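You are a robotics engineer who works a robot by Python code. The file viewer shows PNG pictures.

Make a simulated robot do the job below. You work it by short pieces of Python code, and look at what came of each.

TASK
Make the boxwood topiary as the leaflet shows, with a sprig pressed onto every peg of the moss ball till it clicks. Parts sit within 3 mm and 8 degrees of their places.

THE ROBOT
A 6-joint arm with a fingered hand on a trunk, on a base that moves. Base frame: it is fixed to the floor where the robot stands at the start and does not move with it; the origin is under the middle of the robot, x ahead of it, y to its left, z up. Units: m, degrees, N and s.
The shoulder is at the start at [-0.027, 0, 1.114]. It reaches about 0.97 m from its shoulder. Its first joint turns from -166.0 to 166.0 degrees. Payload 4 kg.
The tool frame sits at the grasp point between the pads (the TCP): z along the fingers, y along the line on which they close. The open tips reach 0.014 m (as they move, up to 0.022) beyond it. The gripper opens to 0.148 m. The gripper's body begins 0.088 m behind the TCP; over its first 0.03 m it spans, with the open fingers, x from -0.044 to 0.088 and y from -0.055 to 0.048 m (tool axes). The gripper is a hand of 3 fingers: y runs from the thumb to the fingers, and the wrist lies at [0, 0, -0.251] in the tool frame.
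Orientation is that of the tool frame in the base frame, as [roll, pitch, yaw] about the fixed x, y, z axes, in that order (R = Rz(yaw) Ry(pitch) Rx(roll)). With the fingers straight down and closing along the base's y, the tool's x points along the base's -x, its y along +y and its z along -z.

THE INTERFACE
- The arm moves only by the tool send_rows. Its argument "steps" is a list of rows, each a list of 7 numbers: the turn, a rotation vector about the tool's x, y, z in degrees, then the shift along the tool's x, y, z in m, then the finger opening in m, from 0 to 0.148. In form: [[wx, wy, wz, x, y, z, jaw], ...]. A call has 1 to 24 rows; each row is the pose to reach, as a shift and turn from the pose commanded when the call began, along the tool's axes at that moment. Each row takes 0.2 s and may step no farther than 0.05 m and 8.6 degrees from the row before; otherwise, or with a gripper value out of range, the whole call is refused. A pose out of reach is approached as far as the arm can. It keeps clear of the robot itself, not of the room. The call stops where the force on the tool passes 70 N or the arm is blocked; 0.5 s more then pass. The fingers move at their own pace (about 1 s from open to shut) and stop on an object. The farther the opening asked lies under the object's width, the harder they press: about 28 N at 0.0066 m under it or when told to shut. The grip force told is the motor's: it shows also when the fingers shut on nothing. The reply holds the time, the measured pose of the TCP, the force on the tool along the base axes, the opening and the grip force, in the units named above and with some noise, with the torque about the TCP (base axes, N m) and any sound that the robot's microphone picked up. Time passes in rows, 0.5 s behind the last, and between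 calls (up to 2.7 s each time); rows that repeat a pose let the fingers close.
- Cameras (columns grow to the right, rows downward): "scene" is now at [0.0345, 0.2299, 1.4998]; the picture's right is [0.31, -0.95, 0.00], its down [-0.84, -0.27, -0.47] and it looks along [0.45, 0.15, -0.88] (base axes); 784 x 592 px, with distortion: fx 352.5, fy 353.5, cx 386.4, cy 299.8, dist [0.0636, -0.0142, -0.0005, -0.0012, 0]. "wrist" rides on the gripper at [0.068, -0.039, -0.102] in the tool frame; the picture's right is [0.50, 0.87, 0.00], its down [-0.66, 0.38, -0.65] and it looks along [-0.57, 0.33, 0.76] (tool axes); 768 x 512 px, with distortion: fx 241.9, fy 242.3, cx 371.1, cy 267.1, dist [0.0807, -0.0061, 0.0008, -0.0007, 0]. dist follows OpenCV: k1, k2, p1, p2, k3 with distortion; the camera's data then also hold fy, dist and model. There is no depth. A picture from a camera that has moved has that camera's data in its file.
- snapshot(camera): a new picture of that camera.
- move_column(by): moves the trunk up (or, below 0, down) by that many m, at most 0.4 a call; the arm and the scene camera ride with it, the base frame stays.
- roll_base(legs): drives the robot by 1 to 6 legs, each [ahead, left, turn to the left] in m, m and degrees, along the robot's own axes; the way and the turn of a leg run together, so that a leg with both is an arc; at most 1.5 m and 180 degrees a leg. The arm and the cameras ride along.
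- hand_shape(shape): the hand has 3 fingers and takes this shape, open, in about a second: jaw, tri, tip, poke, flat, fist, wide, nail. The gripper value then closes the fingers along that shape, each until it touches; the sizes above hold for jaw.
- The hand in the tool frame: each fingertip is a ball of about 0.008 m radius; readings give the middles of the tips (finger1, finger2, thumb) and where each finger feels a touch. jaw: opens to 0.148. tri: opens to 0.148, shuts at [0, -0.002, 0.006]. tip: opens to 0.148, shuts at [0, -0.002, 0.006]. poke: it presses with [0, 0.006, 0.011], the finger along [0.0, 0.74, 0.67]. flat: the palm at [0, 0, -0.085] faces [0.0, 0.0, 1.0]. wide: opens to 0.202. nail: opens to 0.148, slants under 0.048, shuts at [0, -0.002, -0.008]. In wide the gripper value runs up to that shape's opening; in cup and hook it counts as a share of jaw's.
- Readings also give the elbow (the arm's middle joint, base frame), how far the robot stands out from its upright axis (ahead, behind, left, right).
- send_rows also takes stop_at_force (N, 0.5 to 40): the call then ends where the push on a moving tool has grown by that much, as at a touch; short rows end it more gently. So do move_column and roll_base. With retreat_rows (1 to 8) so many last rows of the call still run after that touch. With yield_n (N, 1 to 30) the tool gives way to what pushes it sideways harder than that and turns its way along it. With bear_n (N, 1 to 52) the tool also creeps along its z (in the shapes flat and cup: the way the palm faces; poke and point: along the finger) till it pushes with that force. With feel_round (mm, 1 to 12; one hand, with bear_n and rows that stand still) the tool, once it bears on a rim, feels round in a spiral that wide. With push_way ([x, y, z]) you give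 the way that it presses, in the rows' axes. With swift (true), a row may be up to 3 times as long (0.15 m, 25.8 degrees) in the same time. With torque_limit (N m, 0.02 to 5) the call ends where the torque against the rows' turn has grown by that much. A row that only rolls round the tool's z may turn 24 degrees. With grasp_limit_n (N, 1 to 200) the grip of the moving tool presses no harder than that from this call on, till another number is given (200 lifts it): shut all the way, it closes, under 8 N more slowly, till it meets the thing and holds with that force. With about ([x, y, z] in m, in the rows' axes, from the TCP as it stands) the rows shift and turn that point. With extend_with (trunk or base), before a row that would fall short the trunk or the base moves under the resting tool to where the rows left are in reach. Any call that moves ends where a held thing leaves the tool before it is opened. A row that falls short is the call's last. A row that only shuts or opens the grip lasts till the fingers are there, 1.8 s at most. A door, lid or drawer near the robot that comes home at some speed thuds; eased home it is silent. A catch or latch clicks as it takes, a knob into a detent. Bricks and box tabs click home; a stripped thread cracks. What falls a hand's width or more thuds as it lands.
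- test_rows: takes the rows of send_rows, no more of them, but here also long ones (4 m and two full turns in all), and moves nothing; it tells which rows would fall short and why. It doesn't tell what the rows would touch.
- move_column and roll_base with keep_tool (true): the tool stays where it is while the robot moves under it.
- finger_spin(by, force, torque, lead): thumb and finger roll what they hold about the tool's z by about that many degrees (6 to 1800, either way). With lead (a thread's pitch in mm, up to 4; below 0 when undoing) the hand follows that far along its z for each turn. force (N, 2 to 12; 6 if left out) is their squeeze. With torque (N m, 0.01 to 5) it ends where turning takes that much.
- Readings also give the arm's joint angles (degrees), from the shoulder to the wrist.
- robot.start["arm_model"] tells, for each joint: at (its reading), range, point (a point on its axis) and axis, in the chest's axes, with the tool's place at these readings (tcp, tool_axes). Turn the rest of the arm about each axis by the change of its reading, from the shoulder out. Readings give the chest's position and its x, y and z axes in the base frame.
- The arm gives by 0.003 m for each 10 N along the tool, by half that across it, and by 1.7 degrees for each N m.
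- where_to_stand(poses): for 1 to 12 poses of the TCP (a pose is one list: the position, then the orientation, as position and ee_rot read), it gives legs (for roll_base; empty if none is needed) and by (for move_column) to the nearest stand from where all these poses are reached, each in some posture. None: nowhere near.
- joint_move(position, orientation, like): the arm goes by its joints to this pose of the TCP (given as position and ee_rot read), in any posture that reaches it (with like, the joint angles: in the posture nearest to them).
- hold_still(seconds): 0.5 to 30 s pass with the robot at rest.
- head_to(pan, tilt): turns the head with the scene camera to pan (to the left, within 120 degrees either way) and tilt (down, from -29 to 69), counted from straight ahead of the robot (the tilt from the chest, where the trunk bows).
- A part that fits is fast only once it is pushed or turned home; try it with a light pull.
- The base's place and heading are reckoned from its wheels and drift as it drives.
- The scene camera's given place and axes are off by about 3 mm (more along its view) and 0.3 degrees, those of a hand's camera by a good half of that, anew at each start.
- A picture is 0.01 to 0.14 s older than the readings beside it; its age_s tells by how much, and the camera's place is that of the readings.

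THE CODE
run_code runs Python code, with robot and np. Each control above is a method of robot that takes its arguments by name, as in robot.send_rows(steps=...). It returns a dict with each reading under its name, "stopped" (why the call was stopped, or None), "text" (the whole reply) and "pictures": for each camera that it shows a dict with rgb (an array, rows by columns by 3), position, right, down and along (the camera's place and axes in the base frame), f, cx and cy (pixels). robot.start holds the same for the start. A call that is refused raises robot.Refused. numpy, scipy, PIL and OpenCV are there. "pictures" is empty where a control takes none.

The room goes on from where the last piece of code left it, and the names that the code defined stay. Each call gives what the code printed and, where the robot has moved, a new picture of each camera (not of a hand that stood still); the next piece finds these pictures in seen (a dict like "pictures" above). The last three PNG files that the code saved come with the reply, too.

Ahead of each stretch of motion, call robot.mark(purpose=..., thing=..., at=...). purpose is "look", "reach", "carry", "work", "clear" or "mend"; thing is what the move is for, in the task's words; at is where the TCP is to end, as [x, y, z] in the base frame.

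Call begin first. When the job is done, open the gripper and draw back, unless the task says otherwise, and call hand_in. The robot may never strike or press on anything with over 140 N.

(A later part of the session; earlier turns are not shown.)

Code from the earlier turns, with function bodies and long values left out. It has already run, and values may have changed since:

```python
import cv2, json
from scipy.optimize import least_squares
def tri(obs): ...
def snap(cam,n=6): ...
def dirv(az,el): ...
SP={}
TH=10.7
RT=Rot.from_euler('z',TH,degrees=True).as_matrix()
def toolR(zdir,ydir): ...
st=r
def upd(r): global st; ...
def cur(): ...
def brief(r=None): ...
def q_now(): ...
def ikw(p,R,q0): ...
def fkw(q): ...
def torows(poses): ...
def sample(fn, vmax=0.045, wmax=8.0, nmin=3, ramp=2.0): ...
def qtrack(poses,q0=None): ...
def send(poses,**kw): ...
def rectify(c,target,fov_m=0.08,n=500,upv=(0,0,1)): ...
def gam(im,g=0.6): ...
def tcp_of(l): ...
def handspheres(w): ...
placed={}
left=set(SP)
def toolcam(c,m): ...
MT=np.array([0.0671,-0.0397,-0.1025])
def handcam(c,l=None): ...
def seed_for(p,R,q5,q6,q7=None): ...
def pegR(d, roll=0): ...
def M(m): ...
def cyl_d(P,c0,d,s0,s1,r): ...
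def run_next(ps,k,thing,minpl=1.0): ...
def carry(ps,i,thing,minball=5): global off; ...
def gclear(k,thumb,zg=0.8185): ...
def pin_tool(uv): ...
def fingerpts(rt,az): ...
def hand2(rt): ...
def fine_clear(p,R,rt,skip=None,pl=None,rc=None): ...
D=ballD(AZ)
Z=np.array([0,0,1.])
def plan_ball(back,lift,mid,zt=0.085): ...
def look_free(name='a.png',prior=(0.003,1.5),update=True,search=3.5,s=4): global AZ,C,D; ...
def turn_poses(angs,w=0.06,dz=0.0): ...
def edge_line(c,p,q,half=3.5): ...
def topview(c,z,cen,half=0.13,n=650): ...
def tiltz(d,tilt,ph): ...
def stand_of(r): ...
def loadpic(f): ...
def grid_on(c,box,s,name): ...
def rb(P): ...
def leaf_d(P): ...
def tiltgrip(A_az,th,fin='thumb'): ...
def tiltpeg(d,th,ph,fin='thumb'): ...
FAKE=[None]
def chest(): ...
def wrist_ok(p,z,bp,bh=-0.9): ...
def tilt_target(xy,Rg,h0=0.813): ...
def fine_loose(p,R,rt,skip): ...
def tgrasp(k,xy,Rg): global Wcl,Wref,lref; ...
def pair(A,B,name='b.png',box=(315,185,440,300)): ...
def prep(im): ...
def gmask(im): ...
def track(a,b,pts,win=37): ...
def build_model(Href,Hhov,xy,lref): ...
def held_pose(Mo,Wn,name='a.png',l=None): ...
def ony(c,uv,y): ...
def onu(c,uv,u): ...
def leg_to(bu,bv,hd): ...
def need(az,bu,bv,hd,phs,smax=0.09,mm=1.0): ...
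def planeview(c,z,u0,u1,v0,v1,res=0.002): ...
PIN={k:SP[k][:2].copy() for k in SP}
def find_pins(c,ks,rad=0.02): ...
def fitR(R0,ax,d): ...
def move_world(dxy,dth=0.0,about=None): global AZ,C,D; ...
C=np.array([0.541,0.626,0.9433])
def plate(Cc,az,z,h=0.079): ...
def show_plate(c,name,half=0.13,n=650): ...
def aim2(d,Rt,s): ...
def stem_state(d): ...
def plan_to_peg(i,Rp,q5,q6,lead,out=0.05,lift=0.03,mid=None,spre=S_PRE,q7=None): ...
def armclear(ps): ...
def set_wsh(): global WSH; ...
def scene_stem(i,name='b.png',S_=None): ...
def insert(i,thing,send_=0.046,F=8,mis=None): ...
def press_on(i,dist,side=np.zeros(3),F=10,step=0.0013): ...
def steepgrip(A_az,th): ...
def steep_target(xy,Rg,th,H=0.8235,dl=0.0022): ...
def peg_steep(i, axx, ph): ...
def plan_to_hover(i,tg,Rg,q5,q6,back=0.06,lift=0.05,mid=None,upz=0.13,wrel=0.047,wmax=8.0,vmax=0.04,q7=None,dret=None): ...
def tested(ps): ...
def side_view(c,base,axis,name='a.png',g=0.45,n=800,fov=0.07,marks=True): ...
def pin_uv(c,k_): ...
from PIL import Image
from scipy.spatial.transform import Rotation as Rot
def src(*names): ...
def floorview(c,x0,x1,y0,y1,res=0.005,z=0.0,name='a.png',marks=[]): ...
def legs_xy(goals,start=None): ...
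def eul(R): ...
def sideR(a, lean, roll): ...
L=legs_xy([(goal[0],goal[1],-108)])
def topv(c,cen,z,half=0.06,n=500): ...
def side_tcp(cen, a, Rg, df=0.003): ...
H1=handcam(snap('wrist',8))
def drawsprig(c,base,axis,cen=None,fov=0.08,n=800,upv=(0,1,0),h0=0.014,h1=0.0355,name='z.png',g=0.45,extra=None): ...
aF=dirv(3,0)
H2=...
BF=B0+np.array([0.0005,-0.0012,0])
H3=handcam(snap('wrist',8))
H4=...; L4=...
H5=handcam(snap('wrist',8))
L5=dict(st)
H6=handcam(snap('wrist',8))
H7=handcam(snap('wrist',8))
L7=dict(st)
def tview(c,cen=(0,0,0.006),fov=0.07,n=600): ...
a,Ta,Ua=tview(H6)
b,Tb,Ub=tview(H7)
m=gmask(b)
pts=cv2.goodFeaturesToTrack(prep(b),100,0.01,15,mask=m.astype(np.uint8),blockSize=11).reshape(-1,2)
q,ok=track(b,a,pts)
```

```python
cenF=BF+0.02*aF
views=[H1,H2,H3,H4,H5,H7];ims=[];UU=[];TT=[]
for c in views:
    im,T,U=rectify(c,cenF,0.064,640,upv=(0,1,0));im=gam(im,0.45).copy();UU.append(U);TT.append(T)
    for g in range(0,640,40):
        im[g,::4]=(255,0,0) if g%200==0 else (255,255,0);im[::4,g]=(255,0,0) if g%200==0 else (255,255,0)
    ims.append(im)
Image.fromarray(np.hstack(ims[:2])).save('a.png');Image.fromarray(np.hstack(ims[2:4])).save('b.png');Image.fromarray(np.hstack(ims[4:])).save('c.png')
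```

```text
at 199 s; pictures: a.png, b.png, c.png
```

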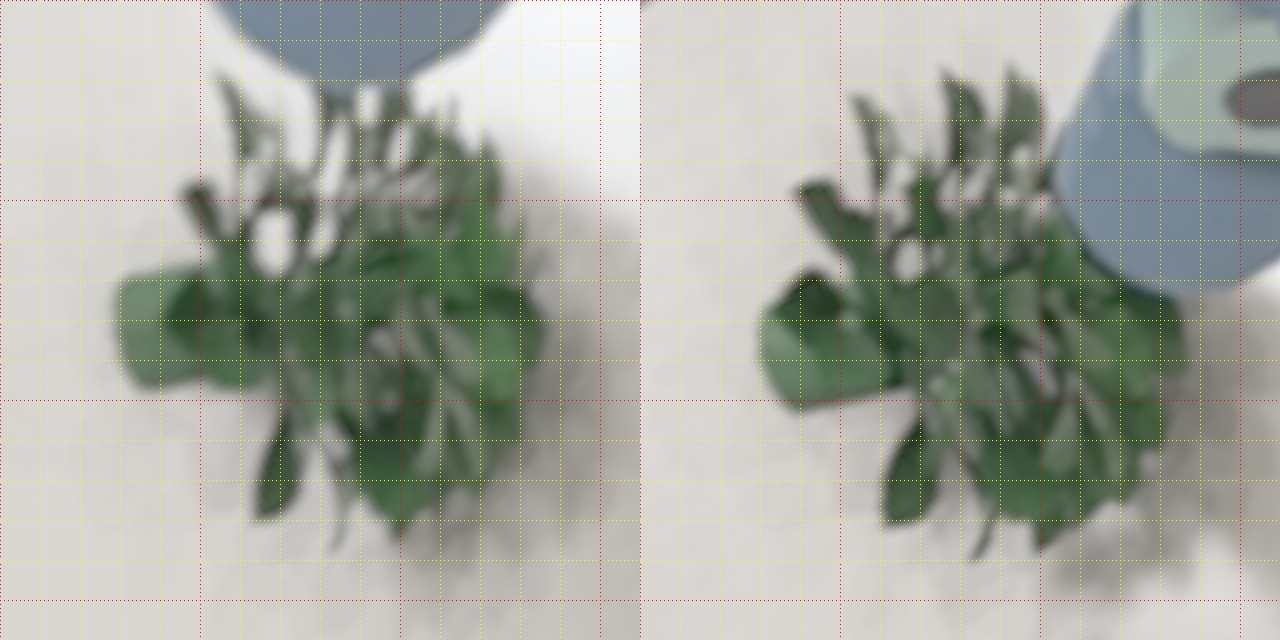

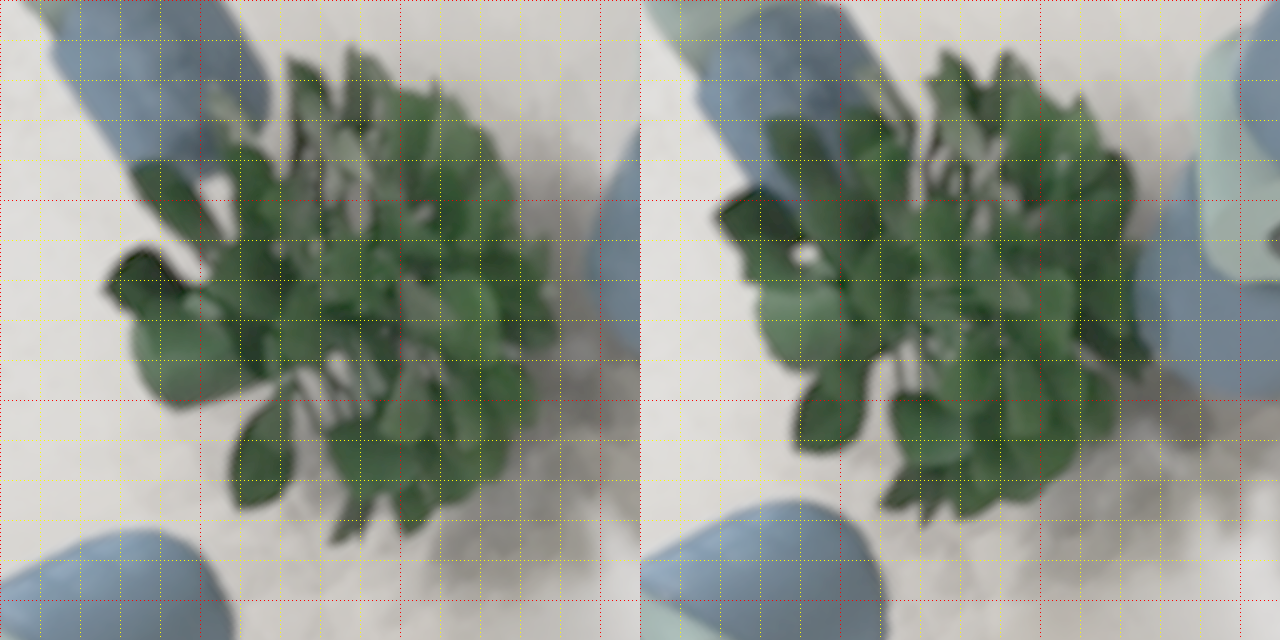

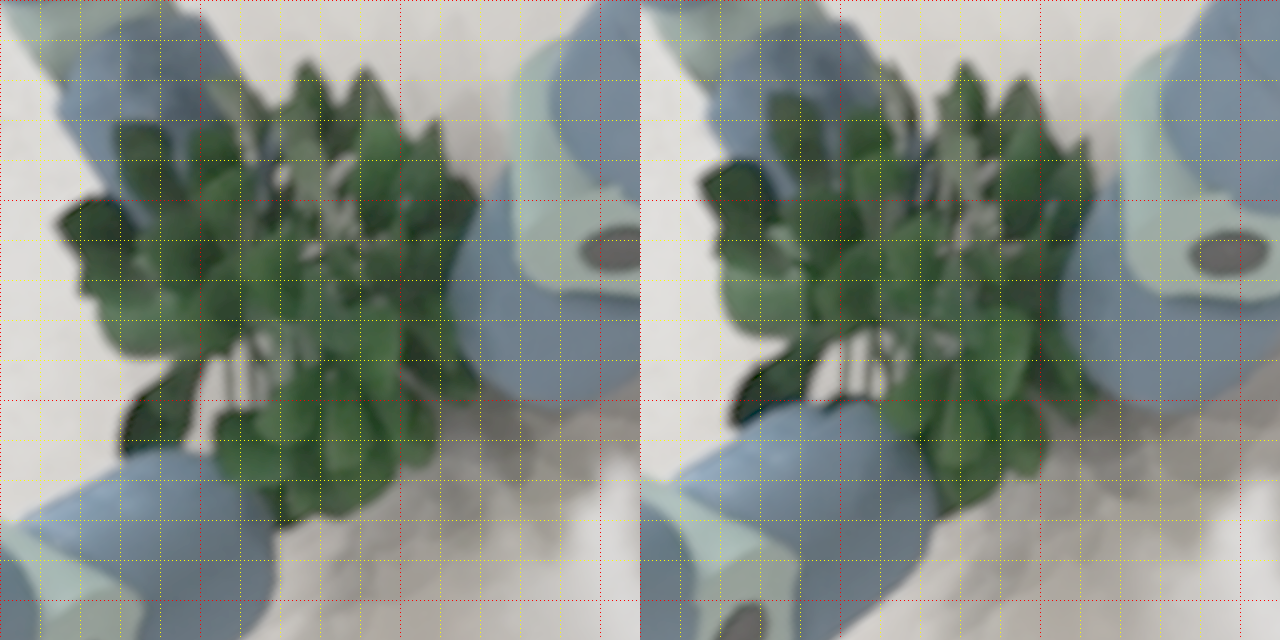

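```python
N_=None
ob={'A':[(168,318),(137,305),(104,288),(76,217),(56,223),(59,183)],
'A2':[(205,280),(172,268),(147,247),(122,187),(102,197),(108,161)],
'B':[(182,192),(155,190),(131,168),(126,123),(113,126),(128,97)],
'C':[(218,72),(213,95),(208,80),(218,63),(207,75),(243,63)],
'D':[N_,(303,70),(288,57),(305,50),(306,60),(324,60)],
'E':[N_,(368,66),(351,46),(367,50),(365,66),(384,75)],
'I':[(453,95),N_,(434,77),(439,95),(437,117),(446,137)],
'F':[(255,518),(246,524),(239,508),(157,447),(121,452),(92,428)],
'G':[(331,550),(333,561),(331,543),(241,507),N_,N_],
'H':[(396,540),(398,550),(408,535),(318,520),(278,530),N_],
'S':[(135,335),(148,363),(167,357),(152,322),(132,308),(115,288)]}
names=list(ob);n=len(names)
P0=np.array([tri([(views[j],UU[j](*ob[k][j])) for j in range(3) if ob[k][j]])[0] for k in names])
def unpack(x): return x[:3*n].reshape(n,3),x[3*n:3*n+9].reshape(3,3),x[3*n+9:].reshape(3,6)
def resF(x):
    P,t,X=unpack(x);out=[]
    for j in range(6):
        Q=P+t[j] if j<3 else (P-cenF)@Rot.from_rotvec(X[j-3,:3]).as_matrix().T+cenF+X[j-3,3:]
        uv=TT[j](Q)
        for i,k in enumerate(names):
            if ob[k][j]: out+=list((uv[i]-ob[k][j])/3.0)
    return np.r_[out,t.ravel()/0.0006,(P[-1,2]-0.0195)/0.0005,(X[:,3:]/0.004).ravel()]
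f=least_squares(resF,np.r_[P0.ravel(),np.zeros(27)],loss='soft_l1',x_scale='jac')
P,t,X=unpack(f.x);print('rms',f.fun.std());print((t*1000).round(1))
for k,p in zip(names,P): print(k,((p-P[-1])*1000).round(1))
print('stem',P[-1])
for j,l in zip(range(3),(L4,L5,L7)):
    Rm=Rot.from_rotvec(X[j,:3]).as_matrix();s_=Rm@(P[-1]-cenF)+cenF+X[j,3:];a_=Rm@aF;p,Rr=tcp_of(l)
    print('rot',np.degrees(X[j,:3]).round(1),'shift',(X[j,3:]*1000).round(1),'axis w',a_.round(2),'stem tool',(Rr.T@(s_-p)*1000).round(1),'axis tool',(Rr.T@a_).round(3))
    if 'touch' in l:
        for tc,tp in zip(l['touch'],l['fingertips']):
            v=p+Rr@tc-s_;h=v@a_;w=p+Rr@tp-s_;print('   touch h,r',round(h*1000,1),round(np.linalg.norm(v-h*a_)*1000,1),' tip h,r',round(w@a_*1000,1),round(np.linalg.norm(w-(w@a_)*a_)*1000,1))
```

```text
rms 0.8192423733125082
[[ 0.   0.2  0.1]
 [-0.2 -1.  -0.3]
 [ 0.5  0.2  0.3]]
A [14.3 -4.  24.7]
A2 [17.3 -0.4 23.3]
B [14.9  7.7 23.3]
C [14.5 22.1 13.1]
D [23.7 23.4 11.2]
E [29.4 23.9  8.5]
I [34.9 21.7  1.8]
F [ 17.  -20.5   9. ]
G [ 21.8 -23.    1. ]
H [ 26.1 -21.5  -5.5]
S [0. 0. 0.]
stem [ 0.0157 -2.3672  0.0195]
rot [-9.6 -1.8 -8.7] shift [-4.3  3.7 -1.1] axis w [ 0.99 -0.1   0.03] stem tool [-7.8 21.3 12. ] axis tool [ 0.151 -0.95  -0.274]
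rot [ -8.9  -0.5 -15. ] shift [-7.   3.3 -1. ] axis w [ 0.98 -0.21  0.02] stem tool [-9.8 23.4 12. ] axis tool [ 0.256 -0.936 -0.242]
   touch h,r 20.1 18.4  tip h,r 19.9 26.0
   touch h,r 14.2 14.4  tip h,r 6.8 17.1
   touch h,r 39.9 6.1  tip h,r 47.2 6.1
rot [-14.8   4.2 -18.4] shift [-7.2  3.2  1. ] axis w [ 0.96 -0.27 -0.04] stem tool [-10.5  24.1   8.8] axis tool [ 0.313 -0.935 -0.168]
   touch h,r 22.4 16.7  tip h,r 22.3 20.8
   touch h,r 12.8 12.8  tip h,r 7.6 14.3
   touch h,r 39.6 6.9  tip h,r 45.3 6.4
at 199 s; pictures: none, as the robot has not moved
```

```python
Rm=Rot.from_rotvec(X[2,:3]).as_matrix();p7,R7=tcp_of(L7)
FLOOR=dict(names=names,P=((P-cenF)@Rm.T+cenF+X[2,3:]-p7)@R7,ax=R7.T@Rm@aF)
stem=FLOOR['P'][-1].copy();ax=FLOOR['ax'].copy();print(stem,ax)
p0,R0=cur()
ps=[(p0+h*Z,R0,0.0) for h in (0.005,0.016,0.035,0.06,0.085,0.10)]
robot.mark(purpose="mend",thing="fallen dark sprig, back to the table",at=[float(v) for v in ps[-1][0]])
if tested(ps):
    send(ps);brief()
    H8=handcam(snap('wrist',8));L8=dict(st)
    a,Ta,Ua=tview(H7);b,Tb,Ub=tview(H8)
    m=gmask(b);pts=cv2.goodFeaturesToTrack(prep(b),100,0.01,15,mask=m.astype(np.uint8),blockSize=11).reshape(-1,2)
    q,ok=track(b,a,pts);print(ok.sum(),'median shift mm',np.median((pts-q)[ok],0)*70/600,'spread',np.std((pts-q)[ok],0)*70/600)
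    Image.fromarray(np.hstack([gam(a,0.45),gam(b,0.45)])).save('z.png')
```

```text
[-0.0105  0.0241  0.0088] [ 0.313  -0.9348 -0.1677]
every row is in reach
t: 200.4 | position: [0.0367, -2.3651, 0.1243] | ee_rot: [164.9, -6.9, -87.1] | ft_force: [0.3, -0.5, 0.2] | torque: [0.03, -0.01, -0.01] | gripper_width: 0.026 | finger_force: 9.0 | fingertips: [[0.0162, 0.0091, 0.0045], [-0.0217, 0.0127, 0.0061], [0.0001, -0.0194, 0.0059]] | touch: [[0.0132, 0.0104, 0.0038], [-0.0191, 0.0083, 0.0048], [-0.0015, -0.0142, 0.0068]] | joint angles: [2.9, 91.8, 0.0, 83.8, 26.9, -24.1, 42.5] | joints allow a turn about the tool's z of: [130.0, -210.0] | stops so far: 1
80 median shift mm [-0.3048  0.3804] spread [0.1974 0.2445]
at 200 s; pictures: scene, wrist, z.png
```

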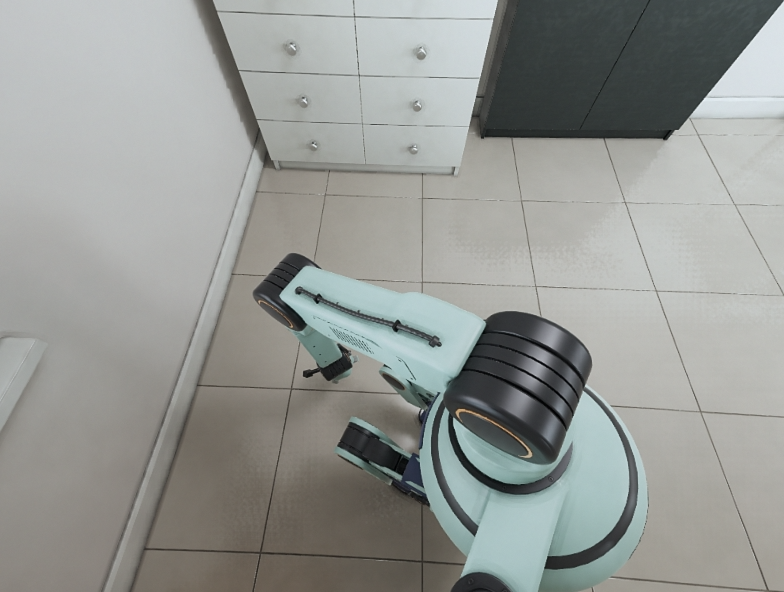

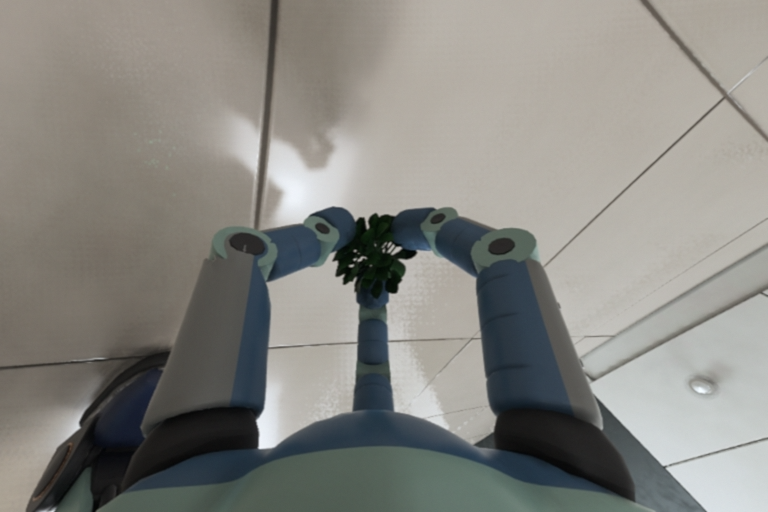

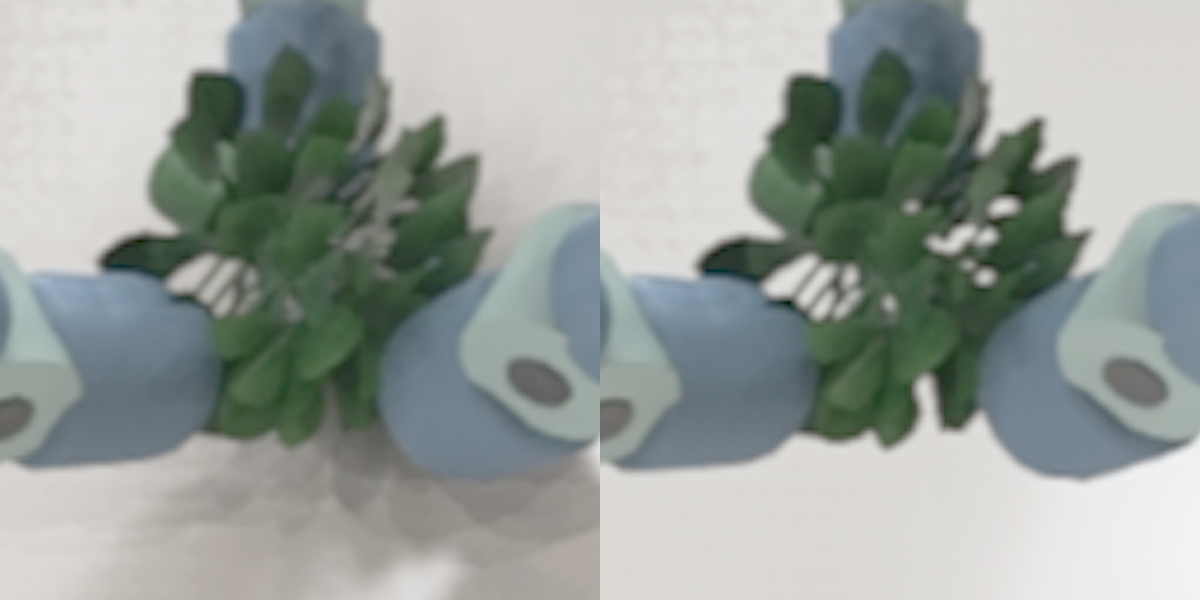

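```python
H0,H1c,RC=0.0135,0.040,0.0195
def hand3(rts): return np.vstack([fingerpts(r_,a) for r_,a in zip(rts,(30,150,270))])
_fp=fingerpts
def fingerpts(rt,az):
    if rt>=0.0238: return _fp(rt,az)
    L=_fp(0.0238,az).copy();e=dirv(az,0);k=np.interp(L[:,2],[-0.041,-0.015,0.006],[0.6,0.8,1.0]);L[:,:3]-=np.outer(k*(0.0238-rt),e);return L
def fc3(p,R,rts,skip,pl):
    H=hand3(rts);P=H[:,:3]@R.T+p;r=H[:,3]
    pg=min((min((cyl_d(P,C,D[j],0.04,0.05,0.0063)-r).min(),(cyl_d(P,C,D[j],0.05,0.0604 if j not in pl else 0.0635,0.0027 if j not in pl else 0.0057)-r).min()),j) for j in range(18) if j!=skip)
    cr=min([((cyl_d(P,C,D[j],0.05+H0,0.05+H1c,RC if j<10 else 0.018)-r).min(),j) for j in pl if j!=skip]+[(1,-1)])
    bl=(np.linalg.norm(P-C,axis=1)-r-0.046).min()
    return dict(peg=(round(pg[0]*1000,1),pg[1]),core=(round(cr[0]*1000,1),cr[1]),ball=round(bl*1000,1))
def rollR(d,axt,roll):
    # hand orientation that lays the held sprig's axis along d; roll 0: hand from straight above, + : from the side of growing azimuth
    up=Z-d*(Z@d);up/=np.linalg.norm(up);sd=np.cross(up,d);h=np.cos(np.radians(roll))*up+np.sin(np.radians(roll))*sd
    ht=np.array([0,0,-1.]);ht=ht-axt*(ht@axt);ht/=np.linalg.norm(ht)
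    return np.array([d,h,np.cross(d,h)]).T@np.array([axt,ht,np.cross(axt,ht)])
def reach_at(p,R,stand):
    return round(wrist_ok(p@RT,R[:,2]@RT,stand[:2],stand[2]),1)
BU=0.205
print('peg 8, floor grip')
for roll in (-40,-30,-20,-10,0,10,20,30):
    Rp=rollR(D[8],ax,roll);p=C+0.05*D[8]-Rp@stem
    print(roll,fc3(p,Rp,(0.020,0.0255,0.021),8,placed),'open',fc3(p,Rp,(0.0265,0.028,0.0265),8,placed),[min(reach_at(p,Rp,(BU,bv,0)),reach_at(p+0.03*D[8]+0.03*Z,Rp,(BU,bv,0))) for bv in (0.0,0.1,0.2,0.3,0.4)])
print('peg 7, even grip')
pl=dict(placed);pl[8]=0
for th in (60,65,70):
  a2=np.array([0,-np.sin(np.radians(th)),-np.cos(np.radians(th))]);h2=np.array([0,np.cos(np.radians(th)),-np.sin(np.radians(th))])
  fm=np.array([0,0.014,0.006]);s2_=fm-0.0095*a2-0.005*h2
  for roll in (-70,-60,-50,-40,-30):
    Rp=rollR(D[7],a2,roll);p=C+0.05*D[7]-Rp@s2_
    print(th,roll,fc3(p,Rp,(0.028,)*3,7,pl),'open',fc3(p,Rp,(0.032,)*3,7,pl),[min(reach_at(p,Rp,(BU,bv,0)),reach_at(p+0.025*D[7],Rp,(BU,bv,0))) for bv in (0.0,0.1,0.2,0.3)])
print({k:(v@RT).round(3).tolist() for k,v in SP.items() if k in left})
```

```text
peg 8, floor grip
-40 {'peg': (np.float64(-1.5), 16), 'core': (np.float64(41.1), 0), 'ball': np.float64(3.4)} open {'peg': (np.float64(-2.7), 16), 'core': (np.float64(39.6), 0), 'ball': np.float64(2.3)} [-99, np.float64(41.1), np.float64(42.5), np.float64(40.8), np.float64(37.1)]
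-30 {'peg': (np.float64(-5.0), 16), 'core': (np.float64(39.4), 0), 'ball': np.float64(3.4)} open {'peg': (np.float64(-5.2), 16), 'core': (np.float64(37.6), 0), 'ball': np.float64(2.3)} [-99, np.float64(40.9), np.float64(45.3), np.float64(45.6), np.float64(43.5)]
-20 {'peg': (np.float64(-3.5), 16), 'core': (np.float64(37.1), 0), 'ball': np.float64(3.4)} open {'peg': (np.float64(-3.4), 16), 'core': (np.float64(35.3), 0), 'ball': np.float64(2.3)} [-99, np.float64(37.9), np.float64(46.1), np.float64(48.8), np.float64(48.8)]
-10 {'peg': (np.float64(2.7), 16), 'core': (np.float64(34.7), 0), 'ball': np.float64(3.4)} open {'peg': (np.float64(3.2), 16), 'core': (np.float64(32.9), 0), 'ball': np.float64(2.3)} [-99, np.float64(31.1), np.float64(44.8), np.float64(50.2), np.float64(52.4)]
0 {'peg': (np.float64(7.5), 9), 'core': (np.float64(28.8), 0), 'ball': np.float64(3.4)} open {'peg': (np.float64(5.4), 9), 'core': (np.float64(27.5), 0), 'ball': np.float64(2.3)} [-99, -99, np.float64(41.2), np.float64(49.4), np.float64(54.1)]
10 {'peg': (np.float64(5.5), 9), 'core': (np.float64(21.6), 0), 'ball': np.float64(3.4)} open {'peg': (np.float64(3.7), 9), 'core': (np.float64(20.7), 0), 'ball': np.float64(2.3)} [-99, -99, np.float64(35.6), np.float64(46.6), np.float64(53.6)]
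20 {'peg': (np.float64(3.6), 9), 'core': (np.float64(14.0), 0), 'ball': np.float64(3.4)} open {'peg': (np.float64(1.6), 9), 'core': (np.float64(13.1), 0), 'ball': np.float64(2.3)} [-99, -99, np.float64(28.2), np.float64(42.0), np.float64(50.9)]
30 {'peg': (np.float64(-0.2), 9), 'core': (np.float64(6.5), 0), 'ball': np.float64(3.4)} open {'peg': (np.float64(-1.5), 9), 'core': (np.float64(5.7), 0), 'ball': np.float64(2.3)} [-99, -99, np.float64(18.7), np.float64(36.1), np.float64(46.4)]
peg 7, even grip
60 -70 {'peg': (np.float64(10.0), 15), 'core': (np.float64(16.9), 8), 'ball': np.float64(10.9)} open {'peg': (np.float64(7.4), 15), 'core': (np.float64(18.2), 8), 'ball': np.float64(10.9)} [np.float64(45.9), np.float64(40.8), np.float64(35.5), np.float64(29.8)]
60 -60 {'peg': (np.float64(9.9), 15), 'core': (np.float64(12.8), 8), 'ball': np.float64(10.9)} open {'peg': (np.float64(8.2), 15), 'core': (np.float64(14.1), 8), 'ball': np.float64(10.9)} [np.float64(50.3), np.float64(46.0), np.float64(41.1), np.float64(35.5)]
60 -50 {'peg': (np.float64(6.8), 6), 'core': (np.float64(8.5), 8), 'ball': np.float64(10.9)} open {'peg': (np.float64(6.5), 6), 'core': (np.float64(9.4), 8), 'ball': np.float64(10.9)} [np.float64(52.1), np.float64(49.3), np.float64(45.1), np.float64(40.0)]
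60 -40 {'peg': (np.float64(3.8), 6), 'core': (np.float64(4.2), 8), 'ball': np.float64(10.9)} open {'peg': (np.float64(2.9), 6), 'core': (np.float64(4.5), 8), 'ball': np.float64(10.9)} [np.float64(50.4), np.float64(49.8), np.float64(47.0), np.float64(42.7)]
60 -30 {'peg': (np.float64(2.6), 6), 'core': (np.float64(0.0), 8), 'ball': np.float64(10.9)} open {'peg': (np.float64(0.6), 6), 'core': (np.float64(-0.4), 8), 'ball': np.float64(10.9)} [np.float64(44.2), np.float64(47.1), np.float64(46.3), np.float64(43.4)]
65 -70 {'peg': (np.float64(9.2), 15), 'core': (np.float64(16.9), 8), 'ball': np.float64(10.9)} open {'peg': (np.float64(6.4), 15), 'core': (np.float64(18.6), 8), 'ball': np.float64(10.8)} [np.float64(50.4), np.float64(44.9), np.float64(39.6), np.float64(34.0)]
65 -60 {'peg': (np.float64(8.5), 15), 'core': (np.float64(12.8), 8), 'ball': np.float64(10.9)} open {'peg': (np.float64(6.8), 15), 'core': (np.float64(13.6), 5), 'ball': np.float64(10.8)} [np.float64(56.1), np.float64(51.3), np.float64(46.1), np.float64(40.5)]
65 -50 {'peg': (np.float64(5.5), 6), 'core': (np.float64(8.5), 8), 'ball': np.float64(10.9)} open {'peg': (np.float64(5.8), 6), 'core': (np.float64(9.2), 8), 'ball': np.float64(10.8)} [np.float64(57.7), np.float64(55.6), np.float64(51.1), np.float64(45.7)]
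65 -40 {'peg': (np.float64(2.9), 6), 'core': (np.float64(4.2), 8), 'ball': np.float64(10.9)} open {'peg': (np.float64(1.9), 6), 'core': (np.float64(4.3), 8), 'ball': np.float64(10.8)} [np.float64(57.4), np.float64(56.9), np.float64(53.7), np.float64(49.1)]
65 -30 {'peg': (np.float64(1.7), 6), 'core': (np.float64(0.0), 8), 'ball': np.float64(10.9)} open {'peg': (np.float64(0.2), 6), 'core': (np.float64(-0.5), 8), 'ball': np.float64(10.8)} [np.float64(52.5), np.float64(54.6), np.float64(53.4), np.float64(50.3)]
70 -70 {'peg': (np.float64(7.8), 15), 'core': (np.float64(16.9), 8), 'ball': np.float64(10.7)} open {'peg': (np.float64(5.4), 15), 'core': (np.float64(17.7), 5), 'ball': np.float64(10.6)} [np.float64(54.3), np.float64(48.6), np.float64(43.2), np.float64(37.7)]
70 -60 {'peg': (np.float64(7.0), 15), 'core': (np.float64(10.3), 5), 'ball': np.float64(10.7)} open {'peg': (np.float64(5.3), 15), 'core': (np.float64(9.6), 5), 'ball': np.float64(10.6)} [np.float64(59.3), np.float64(54.7), np.float64(49.9), np.float64(45.0)]
70 -50 {'peg': (np.float64(4.3), 6), 'core': (np.float64(6.4), 5), 'ball': np.float64(10.7)} open {'peg': (np.float64(4.7), 6), 'core': (np.float64(5.1), 5), 'ball': np.float64(10.6)} [np.float64(61.1), np.float64(56.8), np.float64(50.9), np.float64(49.4)]
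70 -40 {'peg': (np.float64(2.0), 6), 'core': (np.float64(4.2), 8), 'ball': np.float64(10.7)} open {'peg': (np.float64(1.1), 6), 'core': (np.float64(4.2), 8), 'ball': np.float64(10.6)} [np.float64(61.1), np.float64(60.7), np.float64(53.4), np.float64(50.7)]
70 -30 {'peg': (np.float64(0.7), 6), 'core': (np.float64(0.0), 8), 'ball': np.float64(10.7)} open {'peg': (np.float64(-0.7), 6), 'core': (np.float64(-0.7), 8), 'ball': np.float64(10.6)} [np.float64(59.1), np.float64(61.9), np.float64(57.5), np.float64(53.3)]
{(0, 2): [0.725, 0.18, 0.812], (0, 3): [0.725, 0.124, 0.812], (0, 4): [0.724, 0.068, 0.812], (0, 5): [0.725, 0.01, 0.812], (1, 0): [0.652, 0.293, 0.812], (1, 2): [0.65, 0.181, 0.812], (1, 3): [0.651, 0.124, 0.812], (1, 4): [0.649, 0.069, 0.812], (1, 5): [0.65, 0.011, 0.812], (2, 0): [0.577, 0.294, 0.812], (2, 5): [0.572, 0.013, 0.812]}
at 200 s; pictures: none, as the robot has not moved
```

```python
def matgrip(xy,az,th=65,rt=0.028,df=0.005,hf=0.0095):
    # hand comes from table azimuth az, slanted th from the vertical; two fingers low, thumb on the top
    h=dirv(az+TH,0);back=np.sin(np.radians(th))*h+np.cos(np.radians(th))*Z
    Rg=toolR(-back,-Z);fm=np.array([0,rt/2,0.006])
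    return np.r_[xy,0.7889+hf]+df*h-Rg@fm,Rg
def matclear(p,R,rt,k):
    H=np.r_[hand3((rt,)*3),handspheres(2*rt-0.016)[[6,7,8,15,16,17,24,25,26,27,28,29,30,31,32]]];P=H[:,:3]@R.T+p;r=H[:,3]
    sp=min((cyl_d(P,np.r_[SP[j][:2],0.7889],Z,H0,H1c,0.0195)-r).min() for j in left if j!=k)
    pn=min((cyl_d(P,np.r_[PIN[j][:2],0.7875],Z,0,0.0115,0.003 if j not in left else 0.0057)-r).min() for j in PIN if j!=k)
    return round(sp*1000,1),round(pn*1000,1),round(((P[:,2]-r).min()-0.7875)*1000,1)
for k in ((0,5),(1,5),(1,3)):
    for az in range(150,331,15):
        p,Rg=matgrip(SP[k][:2],az);h=dirv(az+TH,0)
        cl=np.min([matclear(p+s*h+0.001*Z,Rg,0.032,k) for s in (0,0.015,0.03,0.045)],0)
        if cl[0]>-1: print(k,az,cl,[float(min(reach_at(p,Rg,(BU,bv,0)),reach_at(p+0.045*h,Rg,(BU,bv,0)))) for bv in (0.0,0.05,0.1,0.15,0.2,0.25,0.3)])
print('peg6 axial',[float(min(reach_at(C+s*D[6],pegR(D[6]),(BU,bv,0)) for s in (0.078,0.11))) for bv in (0.0,0.05,0.1,0.15,0.2,0.25,0.3)])
Rp=rollR(D[8],ax,-3);p=C+0.05*D[8]-Rp@stem
print('peg8',[float(min(reach_at(p,Rp,(BU,bv,0)),reach_at(p+0.025*D[8]+0.03*Z,Rp,(BU,bv,0)))) for bv in (0.1,0.125,0.15,0.175,0.2,0.25,0.3)])
```

```text
(0, 5) 255 [ 7.5 21.8  1.7] [42.8, 39.3, 35.2, 30.1, 23.6, -99.0, -99.0]
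(0, 5) 270 [18.4 32.3  1.7] [32.8, 28.0, 22.0, 13.4, -99.0, -99.0, -99.0]
(0, 5) 285 [20.  38.4  1.7] [18.6, 11.0, -99.0, -99.0, -99.0, -99.0, -99.0]
(0, 5) 300 [21.6 43.3  1.7] [-99.0, -99.0, -99.0, -99.0, -99.0, -99.0, -99.0]
(0, 5) 315 [22.6 36.   1.7] [-99.0, -99.0, -99.0, -99.0, -99.0, -99.0, -99.0]
(0, 5) 330 [15.4 28.7  1.7] [-99.0, -99.0, -99.0, -99.0, -99.0, -99.0, -99.0]
(1, 5) 255 [ 8.7 23.2  1.7] [43.9, 42.4, 38.7, 34.1, 28.5, 21.6, 11.4]
(1, 5) 270 [17.5 31.3  1.7] [38.3, 34.1, 29.1, 23.1, 15.4, -99.0, -99.0]
(1, 5) 285 [ 5.5 20.   1.7] [28.5, 23.5, 17.4, 9.1, -99.0, -99.0, -99.0]
peg6 axial [12.2, 10.4, 8.2, 5.8, 3.2, 0.2, -3.3]
peg8 [-99.0, 33.3, 37.6, 40.9, 43.5, 47.6, 50.6]
at 200 s; pictures: none, as the robot has not moved
```

```python
FAKE[0]=(BU,0.165,0)
Rp=rollR(D[8],ax,-3);pre=C+0.075*D[8]-Rp@stem
qpre=seed_for(pre,Rp,0,70);print(qpre,ikw(pre,Rp,qpre)[1])
pc=RT@np.array([BU+0.44,0.165+0.10,1.09]);qc,e=ikw(pc,Rp,qpre);print(qc,e)
FAKE[0]=None
robot.mark(purpose="mend",thing="fallen dark sprig, back to the table",at=[float(v) for v in pre])
upd(robot.move_column(by=0.317));print(st['text'])
```

```text
[-32.928   59.7919  51.1547   2.9423  72.3062 175.7073] 5.8948940452310275e-08
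[-12.2562  19.3903 100.8096   1.6519  63.821  155.2282] 3.762420810156112e-09
t: 204.8
position: [0.0369, -2.3635, 0.4394]
ee_rot: [165.4, -6.9, -87.0]
ft_force: [0.0, 0.2, 0.8]
torque: [-0.01, -0.03, 0.0]
gripper_width: 0.0265
finger_force: 8.5
shape: jaw
fingertips: [[0.017, 0.0103, 0.0055], [-0.0217, 0.0127, 0.0061], [0.0001, -0.0194, 0.0059]]
touch: [[0.0136, 0.0087, 0.004], [-0.0188, 0.0082, 0.005], [-0.002, -0.0137, 0.0075]]
joint angles: [4.0, 102.9, 0.0, 84.1, 25.3, -25.0, 43.0]
elbow: [0.0911, -2.3584, 1.0293]
trunk travel left (down, up): [-0.317, 0.0]
robot x, y, heading: [0.2144, -2.0345, -106.7]
stands out: [0.42, 0.26, 0.328, 0.26]
chest position: [0.2215, -2.0032, 1.1734]
chest axes: [[-0.2865, -0.9559, -0.064], [0.9579, -0.2871, 0.0], [-0.0184, -0.0613, 0.998]]
head pan, tilt: [-60.0, 62.0]
stops so far: 1
at 205 s; pictures: scene, wrist
```

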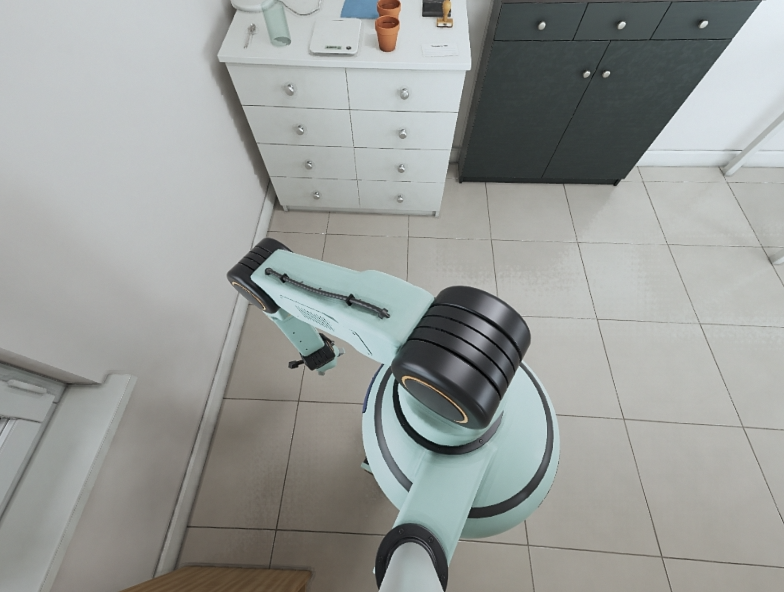

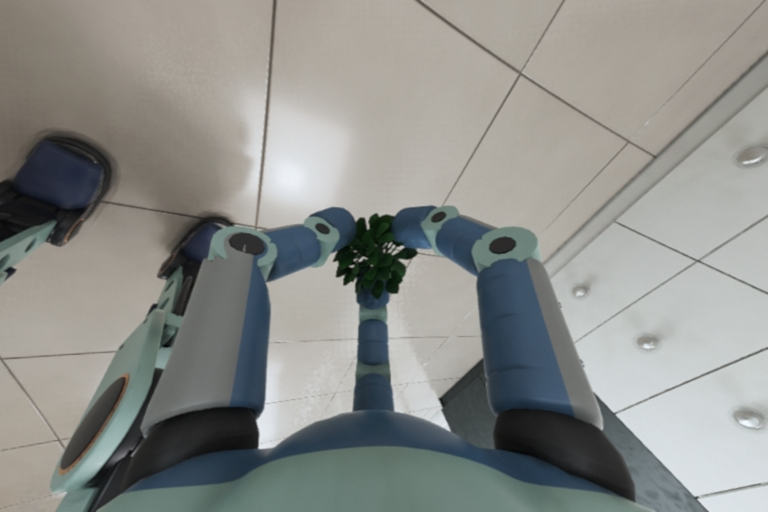

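```python
for bv in (0.2,0.25,0.3,0.35):
  for hd in (-20,0,30):
    FAKE[0]=(BU,bv,hd);row=[]
    for roll in (-8,-3,3,10):
        Rp=rollR(D[8],ax,roll);o=[]
        for s in (0.075,0.048):
            q,e=ikw(C+s*D[8]-Rp@stem,Rp,qpre);o.append(q[5])
        row.append(round(max(o),1))
    print(bv,hd,row)
FAKE[0]=(BU,0.165,0)
for roll in (-50,-40,-30,-20,-10,0,10,20,30,40):
    Rp=rollR(D[7],ax,roll);p=C+0.05*D[7]-Rp@stem
    print(roll,fc3(p,Rp,(0.020,0.0255,0.021),7,placed),'open',fc3(p,Rp,(0.0265,0.028,0.0265),7,placed)['peg'],seed_for(p,Rp,0,70).round(0))
FAKE[0]=None
```

```text
0.2 -20 [np.float64(168.7), np.float64(173.7), np.float64(179.6), np.float64(185.6)]
0.2 0 [np.float64(168.2), np.float64(173.2), np.float64(179.2), np.float64(185.2)]
0.2 30 [np.float64(167.3), np.float64(172.2), np.float64(178.2), np.float64(184.4)]
0.25 -20 [np.float64(164.3), np.float64(169.7), np.float64(176.3), np.float64(183.2)]
0.25 0 [np.float64(163.8), np.float64(169.1), np.float64(175.7), np.float64(182.7)]
0.25 30 [np.float64(162.7), np.float64(168.0), np.float64(174.6), np.float64(181.7)]
0.3 -20 [np.float64(159.9), np.float64(165.5), np.float64(172.6), np.float64(180.4)]
0.3 0 [np.float64(159.3), np.float64(164.8), np.float64(172.0), np.float64(179.7)]
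0.3 30 [np.float64(158.1), np.float64(163.6), np.float64(170.7), np.float64(178.6)]
0.35 -20 [np.float64(155.4), np.float64(161.2), np.float64(168.7), np.float64(177.2)]
0.35 0 [np.float64(154.7), np.float64(160.5), np.float64(167.9), np.float64(176.5)]
0.35 30 [np.float64(153.3), np.float64(159.1), np.float64(166.5), np.float64(175.1)]
-50 {'peg': (np.float64(-4.2), 15), 'core': (np.float64(19.9), 5), 'ball': np.float64(3.4)} open (np.float64(-4.8), 15) [-14.  44. 104.  85.  45. 115.]
-40 {'peg': (np.float64(-4.9), 15), 'core': (np.float64(17.9), 5), 'ball': np.float64(3.4)} open (np.float64(-5.1), 15) [-17.  42. 101.  70.  38. 134.]
-30 {'peg': (np.float64(-0.5), 15), 'core': (np.float64(19.7), 5), 'ball': np.float64(3.4)} open (np.float64(-0.1), 15) [-20.  41.  96.  49.  36. 157.]
-20 {'peg': (np.float64(6.4), 15), 'core': (np.float64(24.8), 5), 'ball': np.float64(3.4)} open (np.float64(6.7), 15) [-24.  42.  90.  29.  40. 180.]
-10 {'peg': (np.float64(4.9), 16), 'core': (np.float64(29.4), 5), 'ball': np.float64(3.4)} open (np.float64(3.7), 16) [ -27.   45.   82.   14.   49. -164.]
0 {'peg': (np.float64(2.2), 16), 'core': (np.float64(33.2), 5), 'ball': np.float64(3.4)} open (np.float64(1.4), 16) [ -30.   49.   73.    4.   60. -153.]
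10 {'peg': (np.float64(4.0), 16), 'core': (np.float64(36.9), 5), 'ball': np.float64(3.4)} open (np.float64(3.7), 8) [ -32.   55.   62.   -3.   73. -146.]
20 {'peg': (np.float64(3.6), 8), 'core': (np.float64(39.0), 5), 'ball': np.float64(3.4)} open (np.float64(1.6), 8) [ -34.   63.   47.   -8.   87. -141.]
30 {'peg': (np.float64(-0.2), 8), 'core': (np.float64(39.8), 0), 'ball': np.float64(3.4)} open (np.float64(-1.5), 8) [ -36.   79.   18.  -13.  109. -141.]
40 {'peg': (np.float64(-4.0), 8), 'core': (np.float64(36.1), 0), 'ball': np.float64(3.4)} open (np.float64(-5.3), 8) [ -38.   79.   20.  -16.  115. -138.]
at 205 s; pictures: none, as the robot has not moved
```

```python
FAKE[0]=(BU,0.22,0)
Rp=rollR(D[8],ax,-7);pre=C+0.075*D[8]-Rp@stem
qpre,e=ikw(pre,Rp,qpre);print(qpre,e)
pc=RT@np.array([BU+0.43,0.22+0.11,1.09]);qc,e=ikw(pc,Rp,qpre);print(qc,e)
FAKE[0]=None
q0=q_now();bx,by,bh=st['robot x, y, heading']
print([(round(float(np.linalg.norm(fkw(q0+(qc-q0)*s)[0][:2]-[bx,by])),2),round(float(fkw(q0+(qc-q0)*s)[0][2]),2)) for s in np.linspace(0,1,7)])
pw,Rw=fkw(qc)
upd(robot.joint_move(position=[float(v) for v in pw],orientation=eul(Rw),like=[float(v) for v in [qc[0],qc[1],0,qc[2],qc[3],qc[4],qc[5]]]));brief()
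upd(robot.head_to(pan=15,tilt=48))
g=RT@np.array([0.04,0.17,0])
L=legs_xy([(0.0,-1.1,-45),(g[0],g[1],TH)]);print(L)
if len(st.get('touch',[]))==3:
    upd(robot.roll_base(legs=L));print(st['text'])
```

```text
[-27.3366  53.5259  63.9727   6.9992  65.518  167.4798] 4.876907111757512e-07
[-11.6192  18.6797 102.2026   5.9751  63.7169 151.9707] 3.448992477688806e-08
[(0.38, 0.44), (0.45, 0.53), (0.51, 0.63), (0.54, 0.74), (0.53, 0.86), (0.5, 0.98), (0.45, 1.09)]
Traceback (most recent call last):
  File "code134", line 9, in <module>
    upd(robot.joint_move(position=[float(v) for v in pw],orientation=eul(Rw),like=[float(v) for v in [qc[0],qc[1],0,qc[2],qc[3],qc[4],qc[5]]]));brief()
        ~~~~~~~~~~~~~~~~^^^^^^^^^^^^^^^^^^^^^^^^^^^^^^^^^^^^^^^^^^^^^^^^^^^^^^^^^^^^^^^^^^^^^^^^^^^^^^^^^^^^^^^^^^^^^^^^^^^^^^^^^^^^^^^^^^^^^^
Refused: it found no way there; nothing moved
at 205 s; pictures: scene, wrist
```

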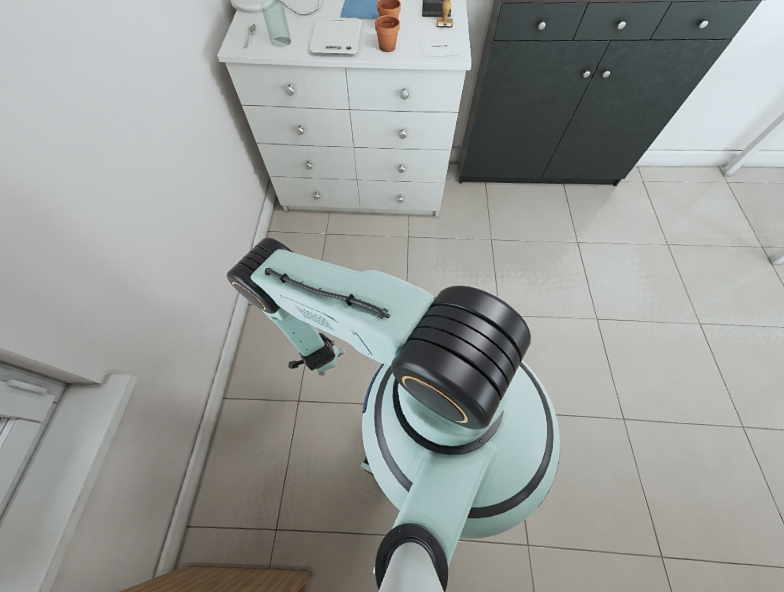

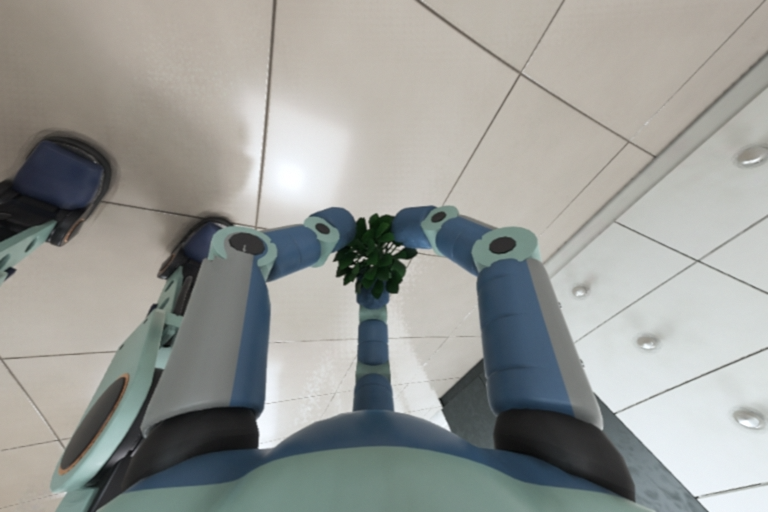

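```python
def jlin(qc,w=0.0,vmax=0.045):
    p0,R0=cur();q0,e=ikw(p0,R0,q_now())
    return sample(lambda s:(*fkw(q0+(qc-q0)*s),w),vmax=vmax)
ps=jlin(qc);print(len(ps));print(qtrack(ps).round(0))
print(robot.test_rows(steps=torows(ps))['text'])
```

```text
19
[[  4. 102.  84.  25. -23.  45.   0.]
 [  3.  98.  85.  24. -20.  49.   0.]
 [  2.  93.  86.  23. -15.  56.   0.]
 [  1.  89.  87.  22. -10.  62.   0.]
 [  0.  84.  88.  21.  -5.  68.   0.]
 [ -1.  79.  89.  20.   1.  74.   0.]
 [ -2.  74.  90.  19.   6.  81.   0.]
 [ -2.  69.  91.  17.  11.  87.   0.]
 [ -3.  64.  92.  16.  16.  94.   0.]
 [ -4.  59.  94.  15.  22. 100.   0.]
 [ -5.  54.  95.  14.  27. 107.   0.]
 [ -6.  49.  96.  13.  32. 113.   0.]
 [ -7.  44.  97.  12.  37. 120.   0.]
 [ -8.  39.  98.  11.  43. 126.   0.]
 [ -9.  34.  99.   9.  48. 133.   0.]
 [-10.  29. 100.   8.  53. 139.   0.]
 [-11.  24. 101.   7.  58. 145.   0.]
 [-11.  20. 102.   6.  62. 150.   0.]
 [-12.  19. 102.   6.  64. 152.   0.]]
every row is in reach
fingertips at the last pose, as now bent (base frame): [[0.181, -2.477, 1.088], [0.217, -2.461, 1.093], [0.207, -2.498, 1.087]]
at 205 s; pictures: scene, wrist
```

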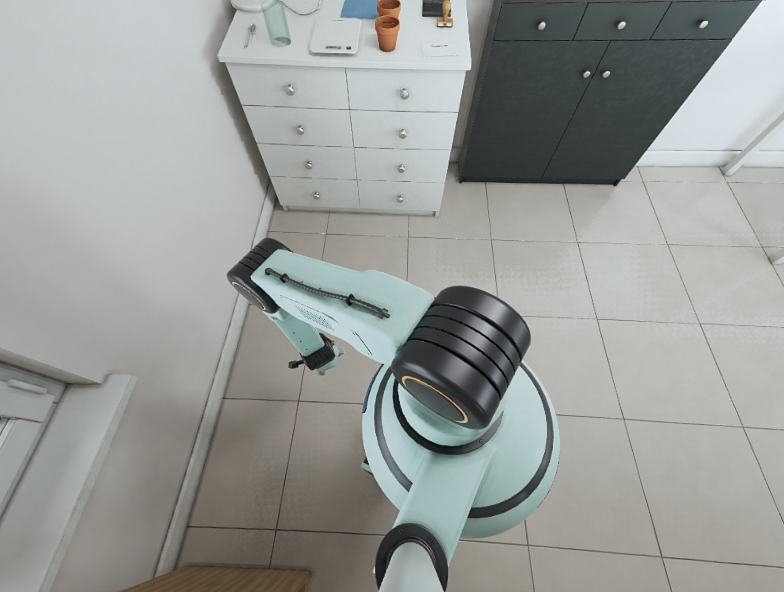

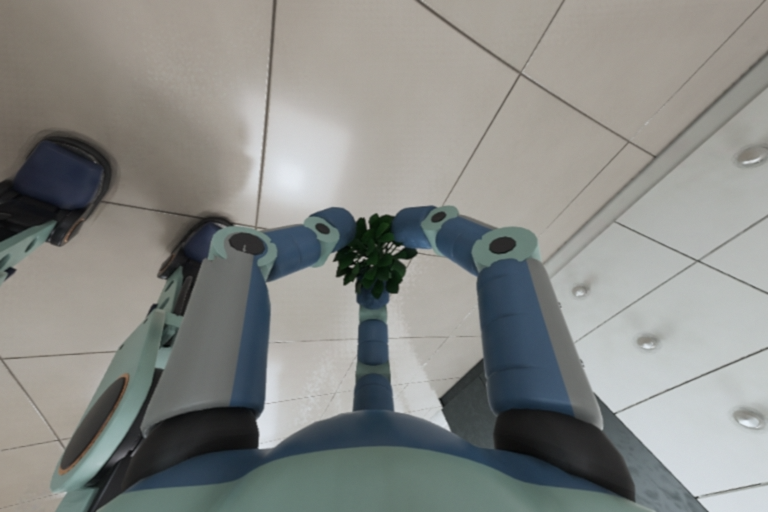

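```python
send(ps);brief()
if st['stopped'] is None and np.abs(q_now()-qc).max()<8 and len(st.get('touch',[]))==3:
    upd(robot.head_to(pan=15,tilt=48))
    g=RT@np.array([0.04,0.19,0])
    L=legs_xy([(0.0,-1.1,-45),(g[0],g[1],TH)]);print(L)
    upd(robot.roll_base(legs=L));print(st['text'])
```

```text
t: 209.4 | position: [0.1999, -2.4804, 1.0954] | ee_rot: [175.3, 8.7, -160.3] | ft_force: [-0.2, -0.1, -0.6] | torque: [0.03, 0.04, 0.04] | gripper_width: 0.0265 | finger_force: 9.0 | fingertips: [[0.0161, 0.0108, 0.0054], [-0.0217, 0.0127, 0.0061], [0.0001, -0.0194, 0.0059]] | touch: [[0.0132, 0.0099, 0.0039], [-0.0189, 0.0078, 0.0049], [-0.0028, -0.0139, 0.006]] | joint angles: [-12.0, 18.4, 0.0, 102.0, 5.8, 63.9, 152.4] | joints allow a turn about the tool's z of: [20.0, -320.0] | stops so far: 1
[[-1.0065671023106808, 0.021709457072537165, 61.7], [-0.3930506193274152, 1.2878877025207212, 55.7]]
t: 227.7
position: [0.4707, 0.3113, 1.0958]
ee_rot: [175.5, 8.9, -47.7]
ft_force: [-0.5, -0.3, -0.1]
torque: [0.03, -0.01, -0.03]
gripper_width: 0.0273
finger_force: 9.1
shape: jaw
fingertips: [[0.0167, 0.0106, 0.0045], [-0.0213, 0.0118, 0.0057], [0.0001, -0.0194, 0.0059]]
touch: [[0.0131, 0.0086, 0.0048], [-0.0187, 0.0077, 0.0053], [-0.0016, -0.0149, 0.006]]
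joint angles: [-12.0, 18.5, 0.0, 101.9, 5.9, 64.0, 152.3]
elbow: [0.2192, 0.2002, 1.498]
trunk travel left (down, up): [-0.318, -0.002]
robot x, y, heading: [0.0576, 0.1486, 5.8]
stands out: [0.548, 0.26, 0.349, 0.26]
chest position: [0.0223, 0.1463, 1.1715]
chest axes: [[0.9927, 0.1025, -0.064], [-0.1027, 0.9947, 0.0003], [0.0636, 0.0063, 0.998]]
head pan, tilt: [15.0, 48.0]
stops so far: 1
cut short: leg 1, 2
at 228 s; pictures: scene, wrist
```

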